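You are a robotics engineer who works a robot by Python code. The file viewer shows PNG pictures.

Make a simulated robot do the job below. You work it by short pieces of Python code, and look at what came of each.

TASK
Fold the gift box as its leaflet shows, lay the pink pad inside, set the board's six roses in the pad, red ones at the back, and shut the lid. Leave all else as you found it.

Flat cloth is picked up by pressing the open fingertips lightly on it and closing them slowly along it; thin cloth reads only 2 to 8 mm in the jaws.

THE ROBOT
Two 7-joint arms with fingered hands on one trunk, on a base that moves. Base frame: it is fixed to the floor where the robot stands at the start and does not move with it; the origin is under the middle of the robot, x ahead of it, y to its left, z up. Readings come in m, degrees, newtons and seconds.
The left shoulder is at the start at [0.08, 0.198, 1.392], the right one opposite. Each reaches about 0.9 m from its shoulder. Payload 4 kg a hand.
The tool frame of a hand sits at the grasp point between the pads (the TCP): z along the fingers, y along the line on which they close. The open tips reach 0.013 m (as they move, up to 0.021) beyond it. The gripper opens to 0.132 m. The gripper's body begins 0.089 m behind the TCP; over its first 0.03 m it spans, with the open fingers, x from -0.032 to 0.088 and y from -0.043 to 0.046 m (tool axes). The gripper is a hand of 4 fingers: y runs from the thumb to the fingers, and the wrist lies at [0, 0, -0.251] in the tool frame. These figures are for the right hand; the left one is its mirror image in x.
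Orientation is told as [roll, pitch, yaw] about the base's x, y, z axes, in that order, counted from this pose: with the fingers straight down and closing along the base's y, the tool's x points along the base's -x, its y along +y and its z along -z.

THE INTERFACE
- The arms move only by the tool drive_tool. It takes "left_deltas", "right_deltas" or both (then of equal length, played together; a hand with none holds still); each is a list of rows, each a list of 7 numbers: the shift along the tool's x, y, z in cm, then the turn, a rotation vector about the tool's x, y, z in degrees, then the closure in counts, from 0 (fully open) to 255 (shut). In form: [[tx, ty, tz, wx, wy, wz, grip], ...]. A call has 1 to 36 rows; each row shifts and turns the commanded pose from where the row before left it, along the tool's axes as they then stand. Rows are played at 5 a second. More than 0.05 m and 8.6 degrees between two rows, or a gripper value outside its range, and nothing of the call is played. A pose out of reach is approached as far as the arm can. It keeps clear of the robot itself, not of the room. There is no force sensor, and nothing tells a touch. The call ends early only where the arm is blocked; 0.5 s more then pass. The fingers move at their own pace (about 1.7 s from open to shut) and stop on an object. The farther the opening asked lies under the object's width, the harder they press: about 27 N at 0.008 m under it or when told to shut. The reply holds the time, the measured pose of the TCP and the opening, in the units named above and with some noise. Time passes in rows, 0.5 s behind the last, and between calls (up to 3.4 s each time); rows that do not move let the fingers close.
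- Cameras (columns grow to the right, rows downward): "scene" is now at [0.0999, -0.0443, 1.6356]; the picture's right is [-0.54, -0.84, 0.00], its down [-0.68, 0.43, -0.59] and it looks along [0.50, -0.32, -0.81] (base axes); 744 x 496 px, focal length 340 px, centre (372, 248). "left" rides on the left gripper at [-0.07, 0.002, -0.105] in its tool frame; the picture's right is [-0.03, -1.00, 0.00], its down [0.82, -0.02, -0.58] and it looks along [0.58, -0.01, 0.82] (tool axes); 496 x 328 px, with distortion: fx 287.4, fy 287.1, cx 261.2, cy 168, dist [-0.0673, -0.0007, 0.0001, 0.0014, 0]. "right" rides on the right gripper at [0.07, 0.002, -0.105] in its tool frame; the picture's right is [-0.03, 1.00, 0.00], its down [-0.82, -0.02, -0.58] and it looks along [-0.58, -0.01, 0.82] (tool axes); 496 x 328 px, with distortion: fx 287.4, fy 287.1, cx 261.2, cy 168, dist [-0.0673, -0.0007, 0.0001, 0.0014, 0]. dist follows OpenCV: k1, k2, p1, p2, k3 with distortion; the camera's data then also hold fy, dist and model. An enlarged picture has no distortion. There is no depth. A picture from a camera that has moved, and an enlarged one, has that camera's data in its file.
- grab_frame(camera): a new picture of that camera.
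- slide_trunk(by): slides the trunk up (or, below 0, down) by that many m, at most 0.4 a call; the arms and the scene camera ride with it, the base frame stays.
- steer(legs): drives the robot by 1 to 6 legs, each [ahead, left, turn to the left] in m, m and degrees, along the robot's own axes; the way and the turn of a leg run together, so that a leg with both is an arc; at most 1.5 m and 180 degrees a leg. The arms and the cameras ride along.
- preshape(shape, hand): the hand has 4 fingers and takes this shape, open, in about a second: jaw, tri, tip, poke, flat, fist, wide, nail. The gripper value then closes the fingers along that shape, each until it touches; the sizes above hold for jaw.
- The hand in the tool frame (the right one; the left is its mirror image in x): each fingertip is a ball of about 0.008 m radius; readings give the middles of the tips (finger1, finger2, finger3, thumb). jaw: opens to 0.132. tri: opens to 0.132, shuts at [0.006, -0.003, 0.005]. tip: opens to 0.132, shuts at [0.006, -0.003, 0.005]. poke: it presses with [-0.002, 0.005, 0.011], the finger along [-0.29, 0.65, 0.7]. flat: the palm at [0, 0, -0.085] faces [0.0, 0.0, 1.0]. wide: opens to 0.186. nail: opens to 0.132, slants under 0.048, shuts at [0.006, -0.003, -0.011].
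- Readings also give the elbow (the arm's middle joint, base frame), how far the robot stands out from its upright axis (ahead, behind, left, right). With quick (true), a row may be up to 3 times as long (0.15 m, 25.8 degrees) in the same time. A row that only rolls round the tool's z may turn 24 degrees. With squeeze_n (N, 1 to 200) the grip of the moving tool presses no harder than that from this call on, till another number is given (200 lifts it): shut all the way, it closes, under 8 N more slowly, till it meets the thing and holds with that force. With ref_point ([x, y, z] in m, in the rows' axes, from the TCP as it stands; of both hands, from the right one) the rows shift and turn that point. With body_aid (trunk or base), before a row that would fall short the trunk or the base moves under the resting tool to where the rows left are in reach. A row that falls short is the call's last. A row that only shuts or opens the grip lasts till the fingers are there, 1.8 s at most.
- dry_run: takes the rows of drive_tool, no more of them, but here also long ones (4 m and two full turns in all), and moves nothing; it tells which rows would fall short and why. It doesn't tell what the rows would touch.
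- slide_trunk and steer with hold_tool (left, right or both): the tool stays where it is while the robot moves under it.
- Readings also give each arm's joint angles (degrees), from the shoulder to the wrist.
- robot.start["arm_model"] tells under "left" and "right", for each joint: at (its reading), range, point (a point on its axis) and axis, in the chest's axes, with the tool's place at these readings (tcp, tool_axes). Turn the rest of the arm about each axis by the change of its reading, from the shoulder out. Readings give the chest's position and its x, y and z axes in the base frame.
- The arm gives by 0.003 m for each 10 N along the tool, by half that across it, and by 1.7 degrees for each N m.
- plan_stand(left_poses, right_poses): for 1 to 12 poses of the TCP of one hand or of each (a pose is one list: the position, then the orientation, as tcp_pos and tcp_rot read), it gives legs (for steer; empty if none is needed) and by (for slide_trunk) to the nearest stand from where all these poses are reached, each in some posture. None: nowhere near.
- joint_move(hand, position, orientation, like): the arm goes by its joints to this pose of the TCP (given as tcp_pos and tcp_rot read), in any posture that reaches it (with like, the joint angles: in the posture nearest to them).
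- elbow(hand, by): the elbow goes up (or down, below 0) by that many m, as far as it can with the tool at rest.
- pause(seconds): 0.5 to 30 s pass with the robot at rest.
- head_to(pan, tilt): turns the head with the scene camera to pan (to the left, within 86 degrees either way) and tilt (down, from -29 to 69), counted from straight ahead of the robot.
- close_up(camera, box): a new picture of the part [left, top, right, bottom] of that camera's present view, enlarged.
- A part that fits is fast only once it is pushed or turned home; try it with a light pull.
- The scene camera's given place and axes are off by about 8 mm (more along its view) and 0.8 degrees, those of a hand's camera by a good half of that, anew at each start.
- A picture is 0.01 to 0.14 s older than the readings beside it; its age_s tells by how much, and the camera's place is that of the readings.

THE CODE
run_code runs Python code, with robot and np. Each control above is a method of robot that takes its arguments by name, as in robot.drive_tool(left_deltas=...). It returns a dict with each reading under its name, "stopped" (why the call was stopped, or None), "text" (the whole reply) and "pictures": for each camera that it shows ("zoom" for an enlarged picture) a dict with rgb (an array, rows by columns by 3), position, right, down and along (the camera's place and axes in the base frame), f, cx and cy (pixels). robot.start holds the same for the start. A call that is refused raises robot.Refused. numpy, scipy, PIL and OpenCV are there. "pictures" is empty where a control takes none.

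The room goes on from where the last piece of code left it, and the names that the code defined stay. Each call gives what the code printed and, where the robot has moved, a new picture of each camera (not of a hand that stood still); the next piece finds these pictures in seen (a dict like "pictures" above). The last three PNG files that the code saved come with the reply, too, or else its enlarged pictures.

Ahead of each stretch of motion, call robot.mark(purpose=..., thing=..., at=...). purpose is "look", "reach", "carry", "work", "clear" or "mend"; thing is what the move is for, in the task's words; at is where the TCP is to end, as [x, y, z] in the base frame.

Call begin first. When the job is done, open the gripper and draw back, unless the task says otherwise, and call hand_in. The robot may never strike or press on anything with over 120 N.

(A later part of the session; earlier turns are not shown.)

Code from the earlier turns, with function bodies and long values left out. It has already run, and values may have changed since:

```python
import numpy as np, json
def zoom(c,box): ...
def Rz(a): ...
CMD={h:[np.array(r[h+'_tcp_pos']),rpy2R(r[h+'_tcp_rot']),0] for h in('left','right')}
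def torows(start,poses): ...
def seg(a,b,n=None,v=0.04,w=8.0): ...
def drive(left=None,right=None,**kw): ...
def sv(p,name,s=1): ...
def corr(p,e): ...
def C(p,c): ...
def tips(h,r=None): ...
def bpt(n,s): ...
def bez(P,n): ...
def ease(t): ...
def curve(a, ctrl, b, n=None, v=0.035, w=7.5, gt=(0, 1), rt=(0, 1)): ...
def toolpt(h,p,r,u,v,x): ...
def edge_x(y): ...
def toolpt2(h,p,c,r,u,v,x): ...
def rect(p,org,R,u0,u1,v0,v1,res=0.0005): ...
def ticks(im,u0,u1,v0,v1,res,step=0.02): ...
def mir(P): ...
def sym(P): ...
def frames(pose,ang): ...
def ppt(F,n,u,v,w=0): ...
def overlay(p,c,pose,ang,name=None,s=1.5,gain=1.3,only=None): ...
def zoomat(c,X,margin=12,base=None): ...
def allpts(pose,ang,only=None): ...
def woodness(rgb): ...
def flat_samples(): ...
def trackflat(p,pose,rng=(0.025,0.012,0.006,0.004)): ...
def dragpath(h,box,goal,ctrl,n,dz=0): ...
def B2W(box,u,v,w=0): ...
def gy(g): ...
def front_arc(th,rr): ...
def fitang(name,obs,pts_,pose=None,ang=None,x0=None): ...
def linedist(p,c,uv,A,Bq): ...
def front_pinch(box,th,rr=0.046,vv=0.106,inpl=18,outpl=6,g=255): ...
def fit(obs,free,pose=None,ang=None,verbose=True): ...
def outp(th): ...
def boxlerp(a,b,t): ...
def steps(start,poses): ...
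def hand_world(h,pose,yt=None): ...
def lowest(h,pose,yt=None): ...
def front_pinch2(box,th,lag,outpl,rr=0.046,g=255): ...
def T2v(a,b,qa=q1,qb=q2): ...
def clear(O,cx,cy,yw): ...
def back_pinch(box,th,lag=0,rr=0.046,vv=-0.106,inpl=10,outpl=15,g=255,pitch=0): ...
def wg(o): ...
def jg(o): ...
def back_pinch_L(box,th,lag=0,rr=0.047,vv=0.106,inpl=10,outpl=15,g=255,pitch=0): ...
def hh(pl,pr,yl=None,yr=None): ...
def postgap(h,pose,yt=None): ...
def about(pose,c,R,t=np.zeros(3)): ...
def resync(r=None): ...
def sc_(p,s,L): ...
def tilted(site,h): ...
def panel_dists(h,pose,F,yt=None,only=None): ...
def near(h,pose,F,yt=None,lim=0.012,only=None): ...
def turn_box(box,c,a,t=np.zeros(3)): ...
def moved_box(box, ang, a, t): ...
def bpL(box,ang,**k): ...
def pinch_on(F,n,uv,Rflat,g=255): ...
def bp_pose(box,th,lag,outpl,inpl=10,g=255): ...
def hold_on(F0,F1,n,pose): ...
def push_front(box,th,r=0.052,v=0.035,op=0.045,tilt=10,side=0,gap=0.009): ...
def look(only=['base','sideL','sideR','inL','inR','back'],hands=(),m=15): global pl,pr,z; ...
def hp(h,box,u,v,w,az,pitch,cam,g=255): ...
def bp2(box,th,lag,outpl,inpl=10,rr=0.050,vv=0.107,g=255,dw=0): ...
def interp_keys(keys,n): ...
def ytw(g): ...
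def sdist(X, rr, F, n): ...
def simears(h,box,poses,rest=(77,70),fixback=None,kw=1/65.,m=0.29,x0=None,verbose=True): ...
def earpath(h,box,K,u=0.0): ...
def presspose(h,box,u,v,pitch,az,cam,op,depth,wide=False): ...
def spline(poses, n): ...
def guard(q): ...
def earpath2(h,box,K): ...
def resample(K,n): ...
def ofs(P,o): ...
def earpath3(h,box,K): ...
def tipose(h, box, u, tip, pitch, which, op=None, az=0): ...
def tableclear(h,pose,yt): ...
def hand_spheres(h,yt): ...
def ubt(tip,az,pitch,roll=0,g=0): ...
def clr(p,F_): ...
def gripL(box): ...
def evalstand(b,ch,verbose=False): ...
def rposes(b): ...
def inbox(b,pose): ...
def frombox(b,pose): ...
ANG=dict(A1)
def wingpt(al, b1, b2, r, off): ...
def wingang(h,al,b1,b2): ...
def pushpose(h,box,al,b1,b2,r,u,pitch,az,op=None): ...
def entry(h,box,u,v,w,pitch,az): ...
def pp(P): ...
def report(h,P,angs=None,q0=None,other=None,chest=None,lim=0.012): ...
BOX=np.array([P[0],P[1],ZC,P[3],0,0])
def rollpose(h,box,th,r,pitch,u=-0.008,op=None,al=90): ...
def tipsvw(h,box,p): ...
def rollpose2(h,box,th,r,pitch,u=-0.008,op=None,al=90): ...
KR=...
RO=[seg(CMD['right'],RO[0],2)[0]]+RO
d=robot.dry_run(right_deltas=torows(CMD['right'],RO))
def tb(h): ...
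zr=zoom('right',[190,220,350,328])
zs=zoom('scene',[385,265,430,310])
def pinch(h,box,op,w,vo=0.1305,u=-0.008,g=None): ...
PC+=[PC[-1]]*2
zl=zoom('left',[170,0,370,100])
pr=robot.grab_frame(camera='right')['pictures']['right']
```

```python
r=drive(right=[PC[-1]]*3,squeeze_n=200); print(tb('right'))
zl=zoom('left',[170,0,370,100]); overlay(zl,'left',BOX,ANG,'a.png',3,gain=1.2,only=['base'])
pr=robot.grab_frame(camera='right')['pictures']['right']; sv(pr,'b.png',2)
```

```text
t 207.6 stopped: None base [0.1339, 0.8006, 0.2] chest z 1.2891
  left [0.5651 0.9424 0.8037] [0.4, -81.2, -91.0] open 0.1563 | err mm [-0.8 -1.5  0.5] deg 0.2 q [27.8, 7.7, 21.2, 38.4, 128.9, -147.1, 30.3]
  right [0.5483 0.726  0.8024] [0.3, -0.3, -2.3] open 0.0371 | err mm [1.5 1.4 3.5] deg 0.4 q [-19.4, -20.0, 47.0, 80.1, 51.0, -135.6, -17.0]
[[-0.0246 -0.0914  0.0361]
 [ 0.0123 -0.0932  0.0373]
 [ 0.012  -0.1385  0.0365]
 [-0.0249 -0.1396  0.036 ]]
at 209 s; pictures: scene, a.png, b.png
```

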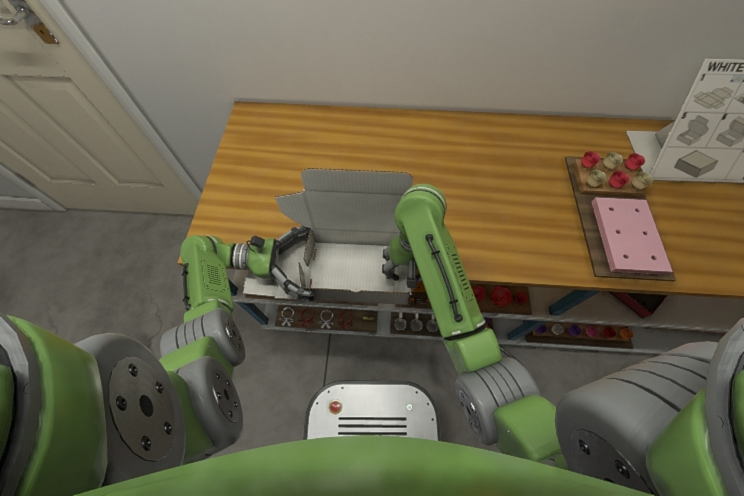

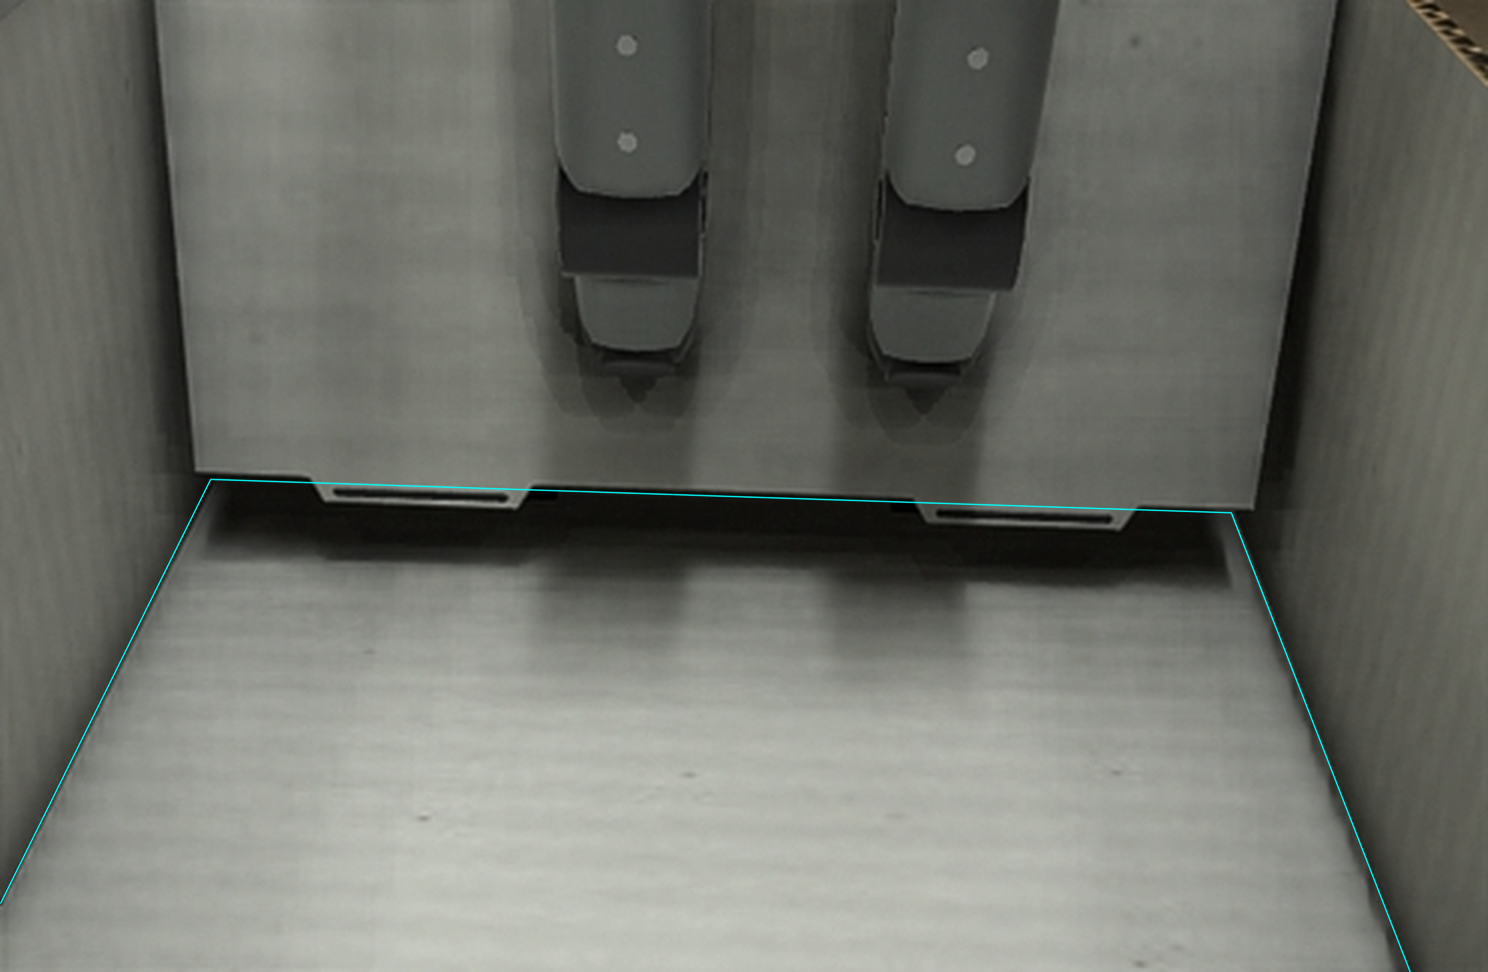

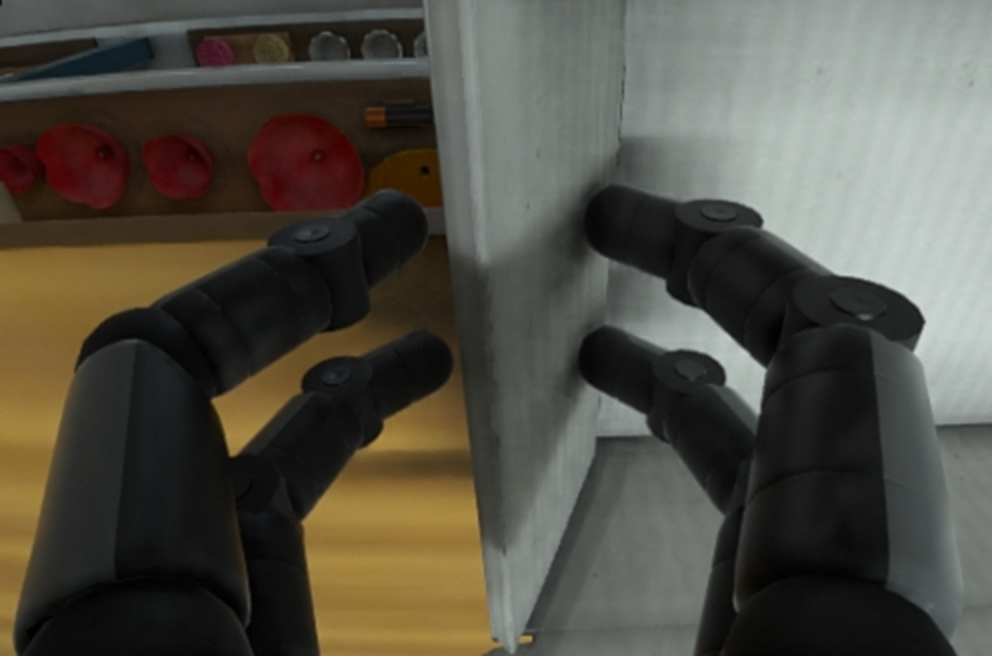

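```python
c0=tuple(CMD['right']); Rb=Rz(BOX[3])
PH=[(c0[0]+Rb@np.array([0,-dv,-dw]),c0[1],255) for dv,dw in[(0.004,0.004),(0.008,0.008),(0.012,0.010),(0.016,0.011),(0.019,0.011)]]
r=drive(right=PH); print(tb('right'))
zl=zoom('left',[170,0,370,100]); overlay(zl,'left',BOX,ANG,'a.png',3,gain=1.2,only=['base'])
pr=robot.grab_frame(camera='right')['pictures']['right']; sv(pr,'b.png',2)
```

```text
t 212.2 stopped: None base [0.1339, 0.8006, 0.2] chest z 1.2891
  left [0.5641 0.9391 0.8039] [0.3, -81.1, -90.5] open 0.1563 | err mm [-1.8 -4.8  0.7] deg 0.4 q [27.4, 7.1, 21.3, 39.2, 128.6, -146.2, 30.1]
  right [0.548  0.7137 0.7919] [1.0, -0.4, -2.2] open 0.0267 | err mm [1.9 8.  4. ] deg 1.1 q [-16.8, -20.4, 44.9, 81.3, 49.6, -132.7, -21.5]
[[-0.0247 -0.1095  0.0268]
 [ 0.0117 -0.109   0.0278]
 [ 0.0109 -0.1358  0.0297]
 [-0.0239 -0.1412  0.0286]]
at 213 s; pictures: scene, right, left, a.png, b.png
```

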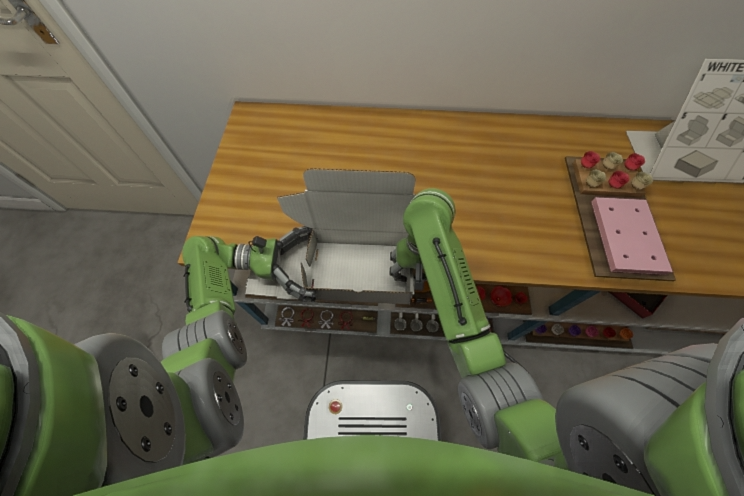

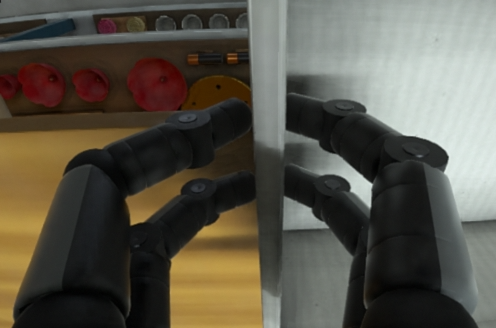

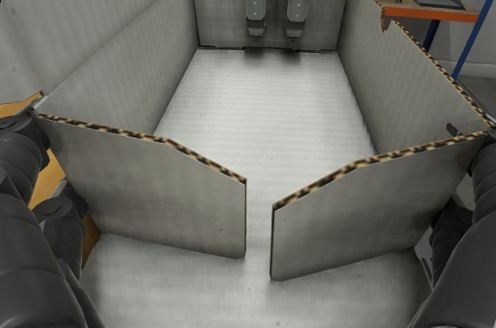

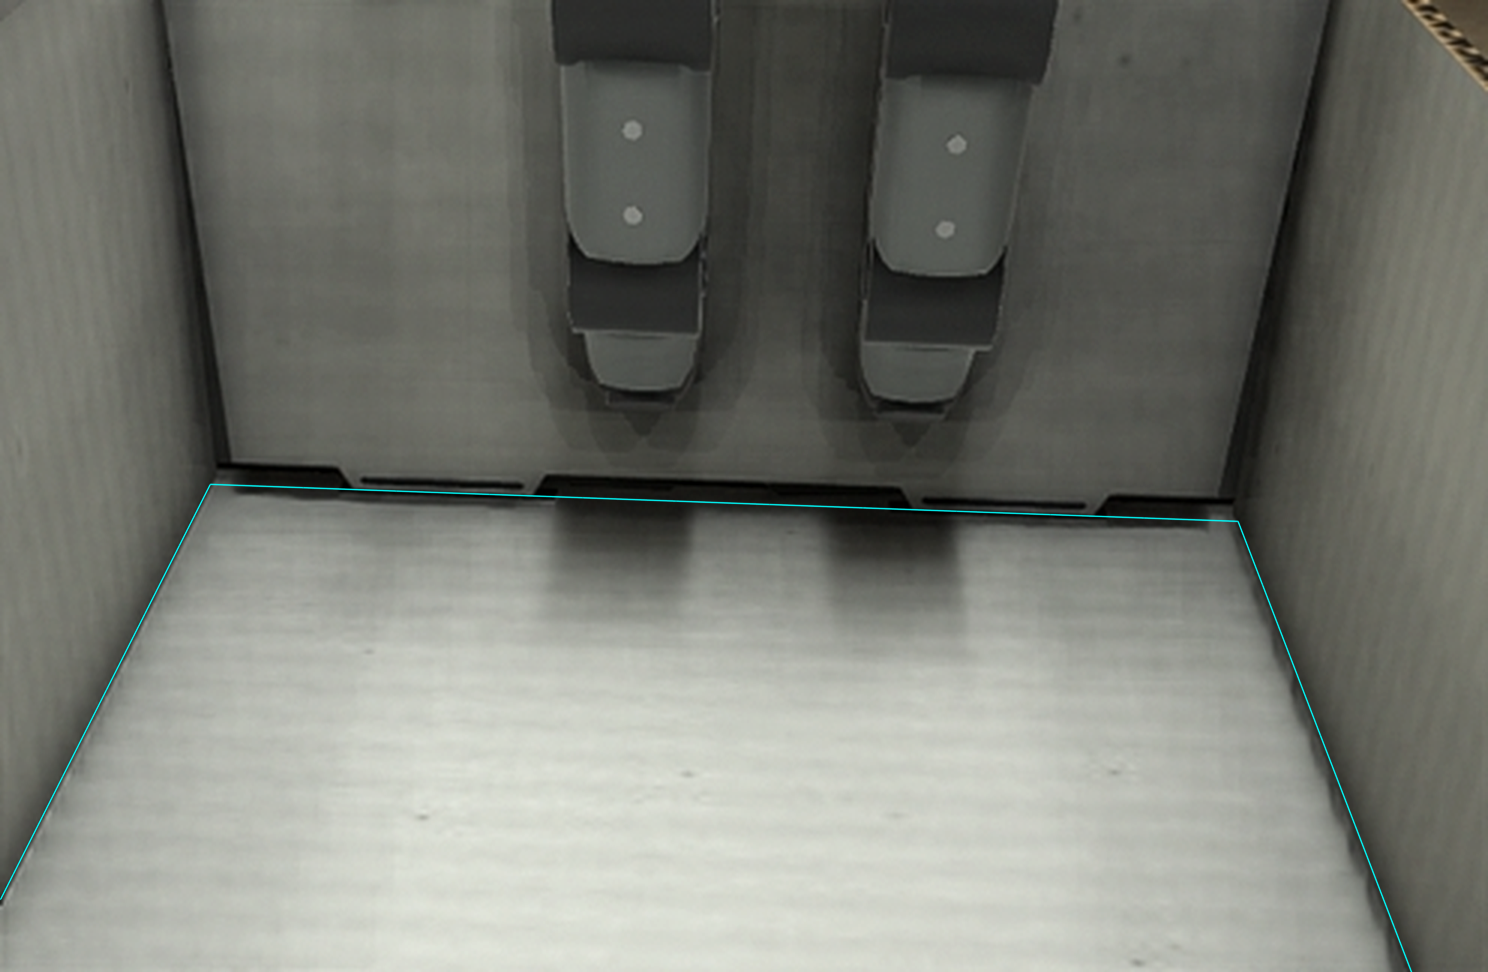

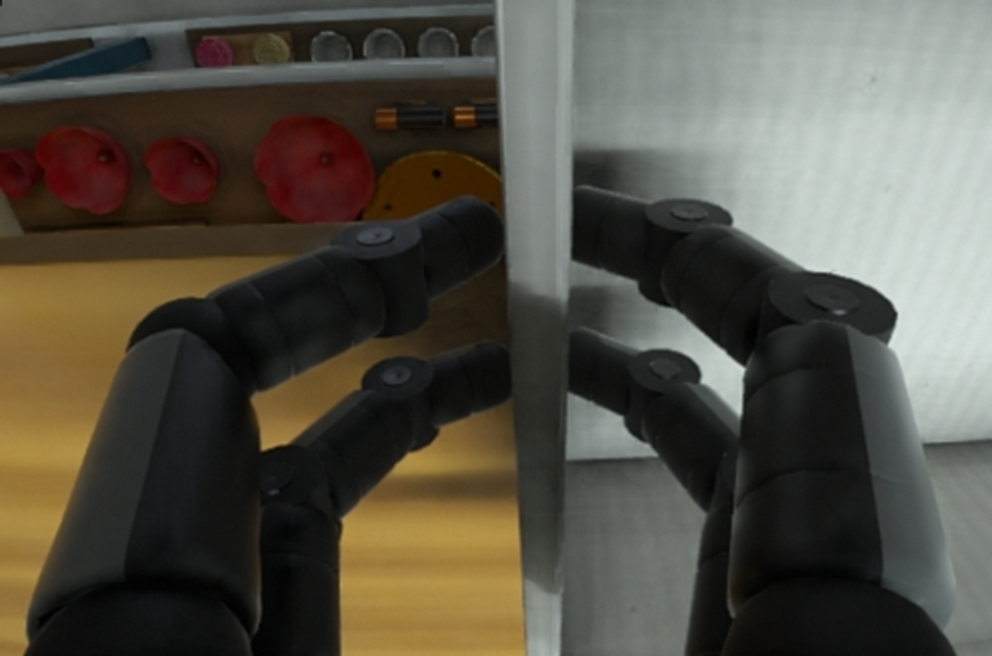

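```python
za=zoom('left',[200,25,270,71]); sv(za,'a.png',3)
zb=zoom('left',[280,28,350,74]); sv(zb,'b.png',3)
zr=zoom('right',[215,245,335,325]); sv(zr,'c.png',3)
```

```text
at 213 s; pictures: a.png, b.png, c.png
```

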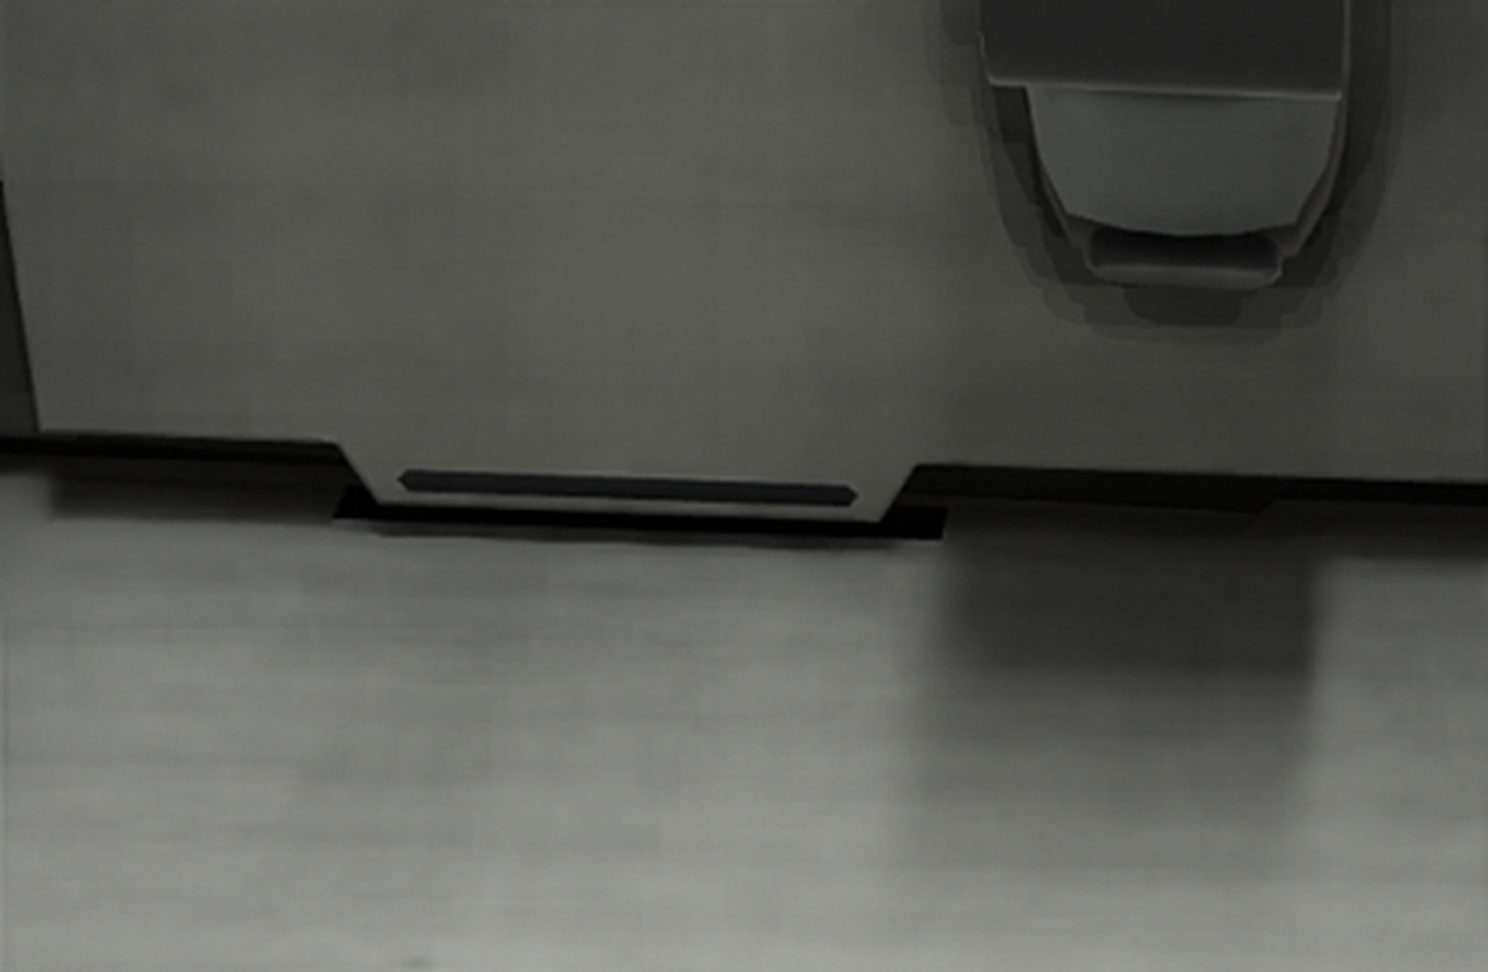

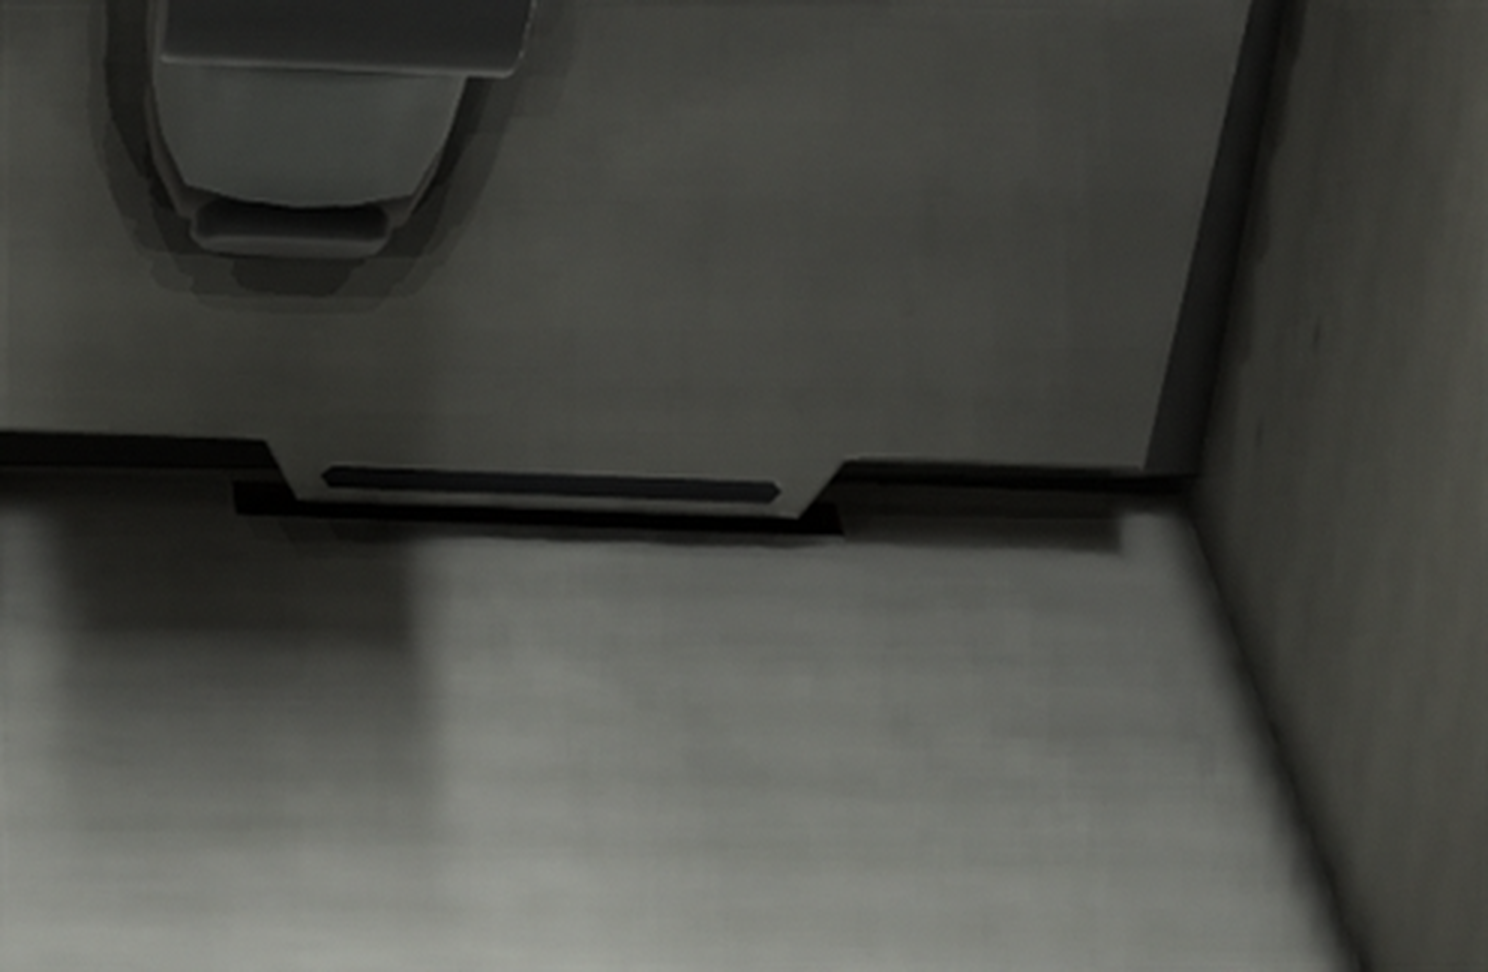

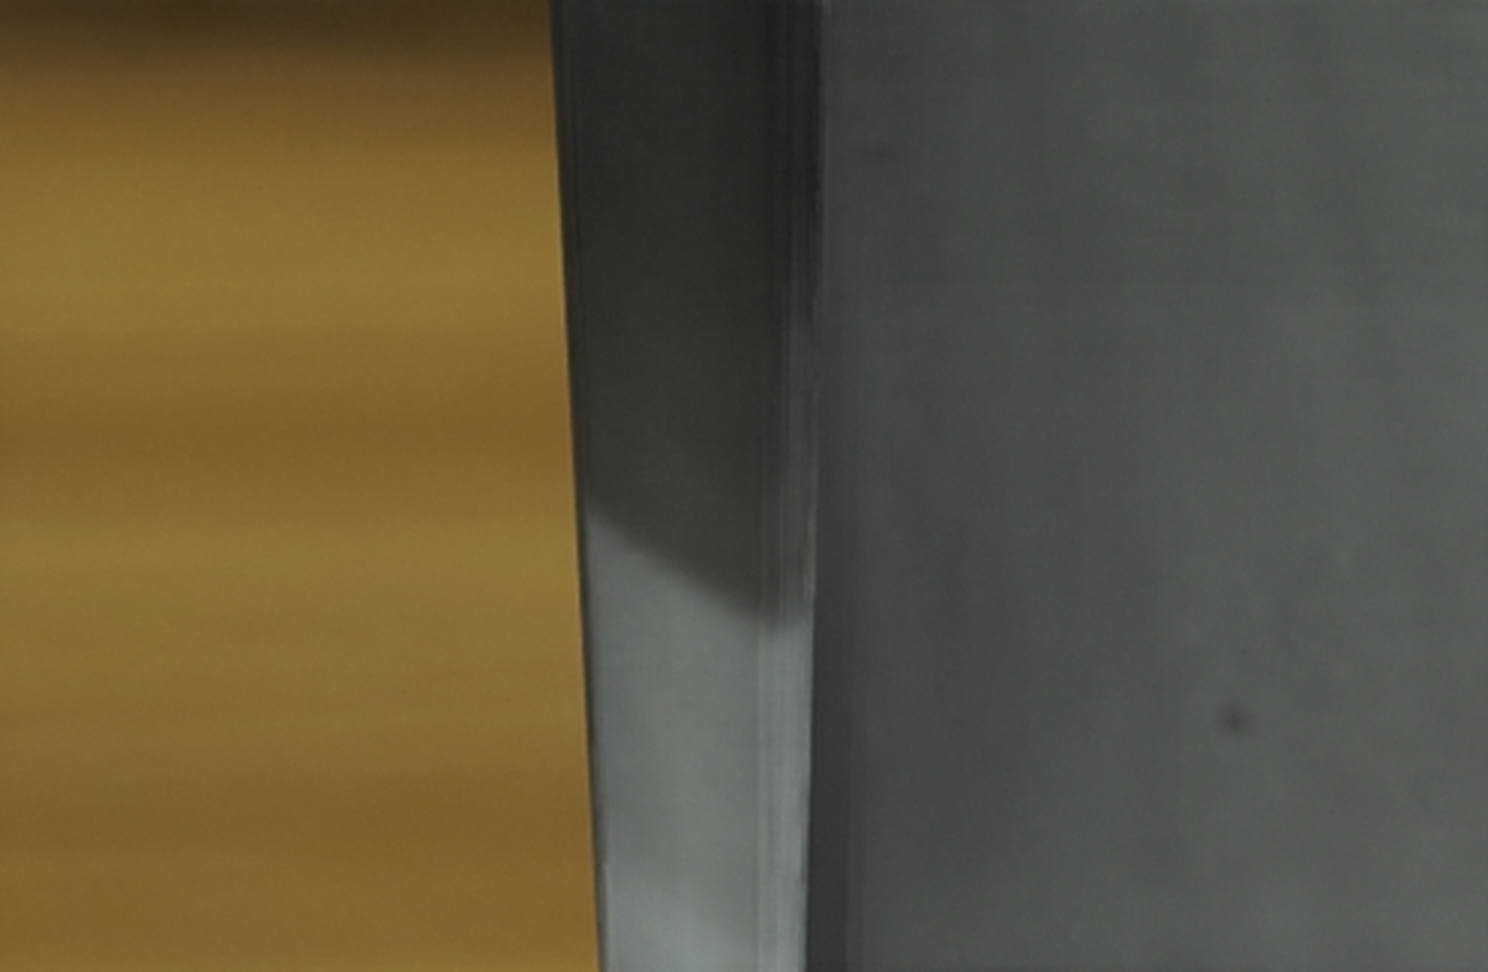

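```python
c0=tuple(CMD['right'])
PH=[(c0[0]+Rb@np.array([0,-dv,-dw]),c0[1],255) for dv,dw in[(-0.001,0.003),(-0.002,0.006),(-0.003,0.009)]]
r=drive(right=PH); print(tb('right'))
za=zoom('left',[195,10,355,116]); sv(za,'a.png',3)
pr=robot.grab_frame(camera='right')['pictures']['right']; sv(pr,'b.png',2)
```

```text
t 213.9 stopped: None base [0.1339, 0.8005, 0.2] chest z 1.2899
  left [0.5642 0.9378 0.8035] [0.5, -81.2, -90.6] open 0.1563 | err mm [-1.7 -6.1  0.3] deg 0.6 q [27.3, 7.2, 21.1, 39.3, 128.3, -145.8, 29.8]
  right [0.5478 0.7139 0.786 ] [1.1, -0.8, -2.4] open 0.0243 | err mm [1.6 5.2 7.1] deg 1.4 q [-17.0, -20.0, 44.1, 81.2, 48.6, -131.4, -22.0]
[[-0.0245 -0.1146  0.0236]
 [ 0.0107 -0.1133  0.024 ]
 [ 0.0107 -0.1335  0.0265]
 [-0.0248 -0.1335  0.0258]]
at 214 s; pictures: scene, a.png, b.png
```

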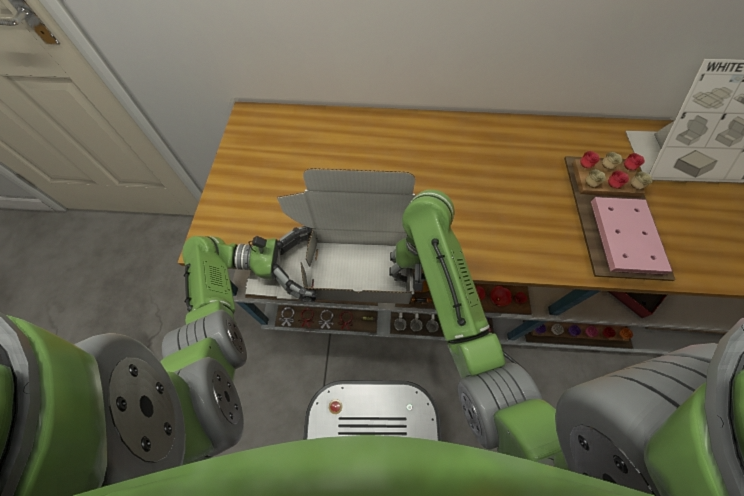

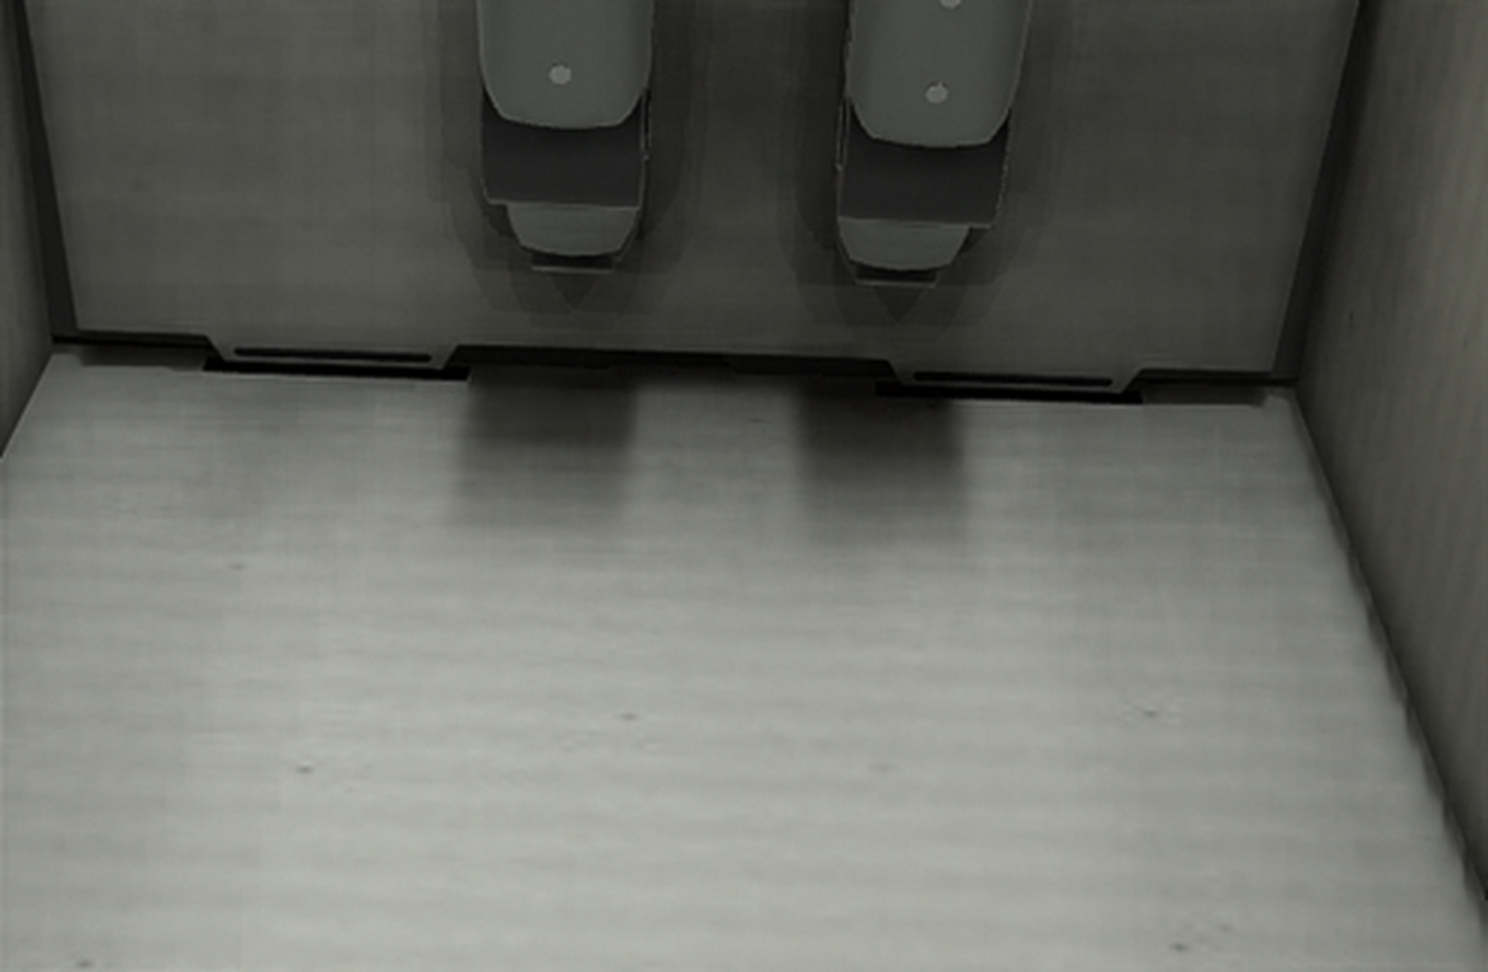

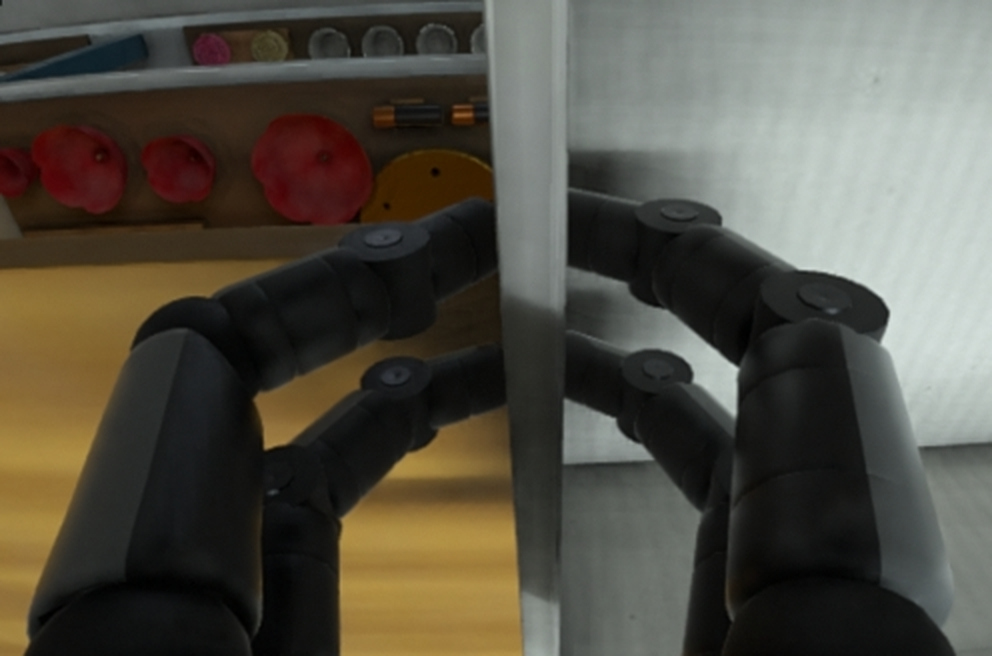

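```python
c0=tuple(CMD['right']); l0=tuple(CMD['left'])
PH=[(c0[0]+Rb@np.array([0,dv,-dw]),c0[1],255) for dv,dw in[(0.004,0.0),(0.008,0.0),(0.008,0.001),(0.008,0.003),(0.008,0.003)]]
r=drive(left=[l0,l0,(l0[0],l0[1],wg(0.172))],right=PH); print(tb('right')); print(tb('left'))
za=zoom('left',[195,10,355,116]); sv(za,'a.png',3)
pr=robot.grab_frame(camera='right')['pictures']['right']; sv(pr,'b.png',2)
```

```text
t 216.0 stopped: None base [0.1339, 0.8006, 0.2] chest z 1.2896
  left [0.5648 0.943  0.8038] [-0.5, -81.2, -90.0] open 0.1727 | err mm [-1.1 -0.9  0.6] deg 0.2 q [27.7, 8.2, 20.9, 38.1, 128.6, -146.8, 30.2]
  right [0.5486 0.7177 0.7868] [0.4, -0.8, -2.5] open 0.025 | err mm [ 2.1  1.  10.9] deg 0.9 q [-17.9, -19.5, 44.1, 80.6, 48.0, -131.3, -21.3]
[[-0.0241 -0.1139  0.0231]
 [ 0.0117 -0.1131  0.0246]
 [ 0.012  -0.1316  0.0278]
 [-0.0246 -0.1323  0.026 ]]
[[ 0.0949  0.108   0.0609]
 [ 0.0949  0.1144  0.0249]
 [-0.0924  0.1078  0.0258]
 [-0.0936  0.1042  0.0613]]
at 216 s; pictures: scene, right, left, a.png, b.png
```

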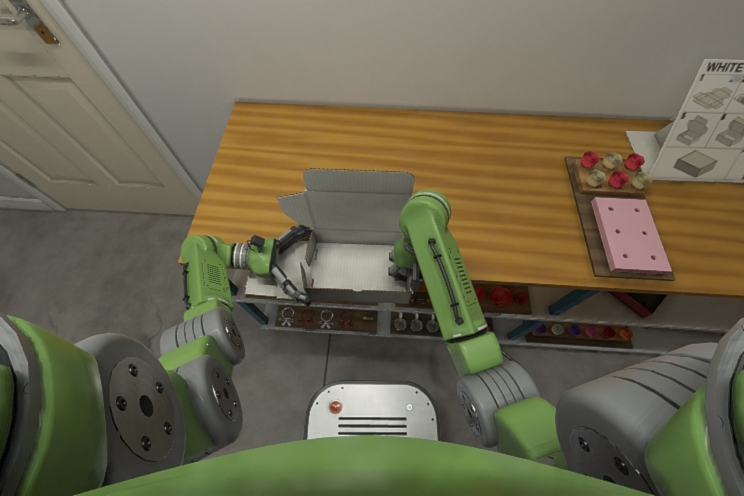

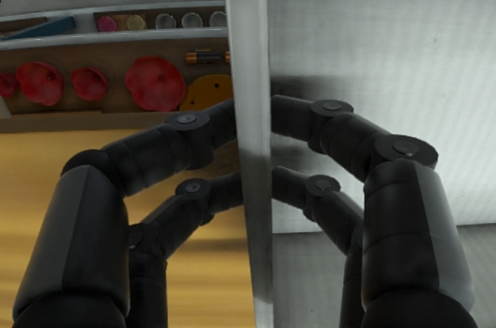

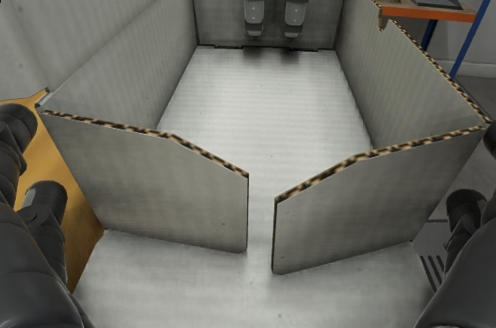

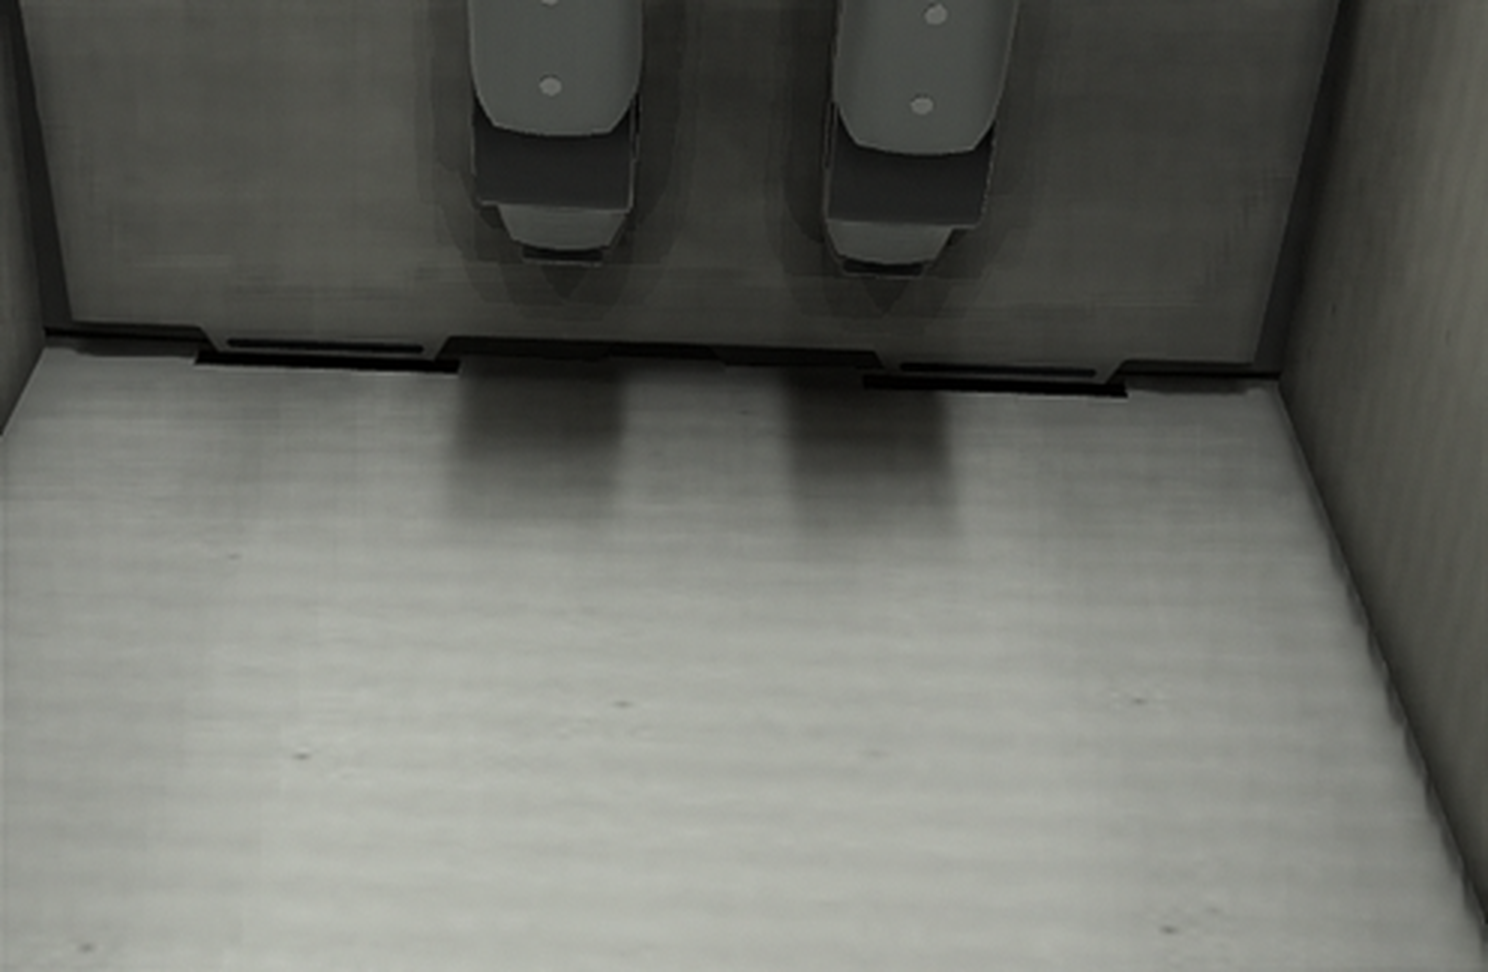

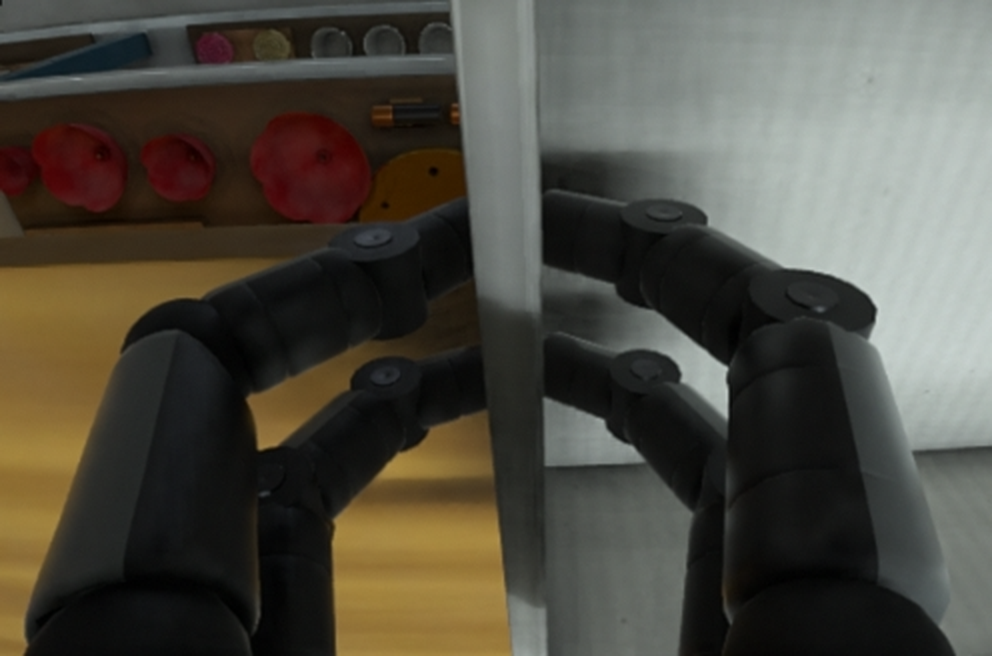

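```python
c0=tuple(CMD['right'])
PH=[(c0[0]+Rb@np.array([0,0.001,0.002]),c0[1],wg(0.028)),(c0[0]+Rb@np.array([0,0.003,0.006]),c0[1],wg(0.034)),(c0[0]+Rb@np.array([0,0.003,0.008]),c0[1],wg(0.034))]
robot.mark(purpose='work',thing='right inner wall of the gift box: check that it holds',at=[float(x) for x in PH[-1][0]])
r=drive(right=PH); print(tb('right')); print(tb('left'))
za=zoom('left',[195,10,355,116]); sv(za,'a.png',3)
pr=robot.grab_frame(camera='right')['pictures']['right']; sv(pr,'b.png',2)
```

```text
t 217.0 stopped: None base [0.134, 0.8005, 0.2] chest z 1.2886
  left [0.5656 0.9424 0.8047] [-0.7, -81.2, -89.9] open 0.1729 | err mm [-0.3 -1.5  1.5] deg 0.1 q [27.7, 7.9, 21.2, 38.3, 128.9, -147.0, 30.5]
  right [0.5463 0.7196 0.7849] [0.0, -0.2, -2.3] open 0.0318 | err mm [-0.3 -0.   1. ] deg 0.2 q [-18.5, -19.7, 44.5, 80.0, 48.5, -132.1, -20.3]
[[-0.027  -0.1075  0.0224]
 [ 0.01   -0.1067  0.021 ]
 [ 0.01   -0.1349  0.0254]
 [-0.0261 -0.1351  0.0239]]
[[ 0.0957  0.1072  0.0617]
 [ 0.0958  0.1117  0.0259]
 [-0.0916  0.1074  0.0268]
 [-0.0927  0.1038  0.0623]]
at 217 s; pictures: scene, right, a.png, b.png
```

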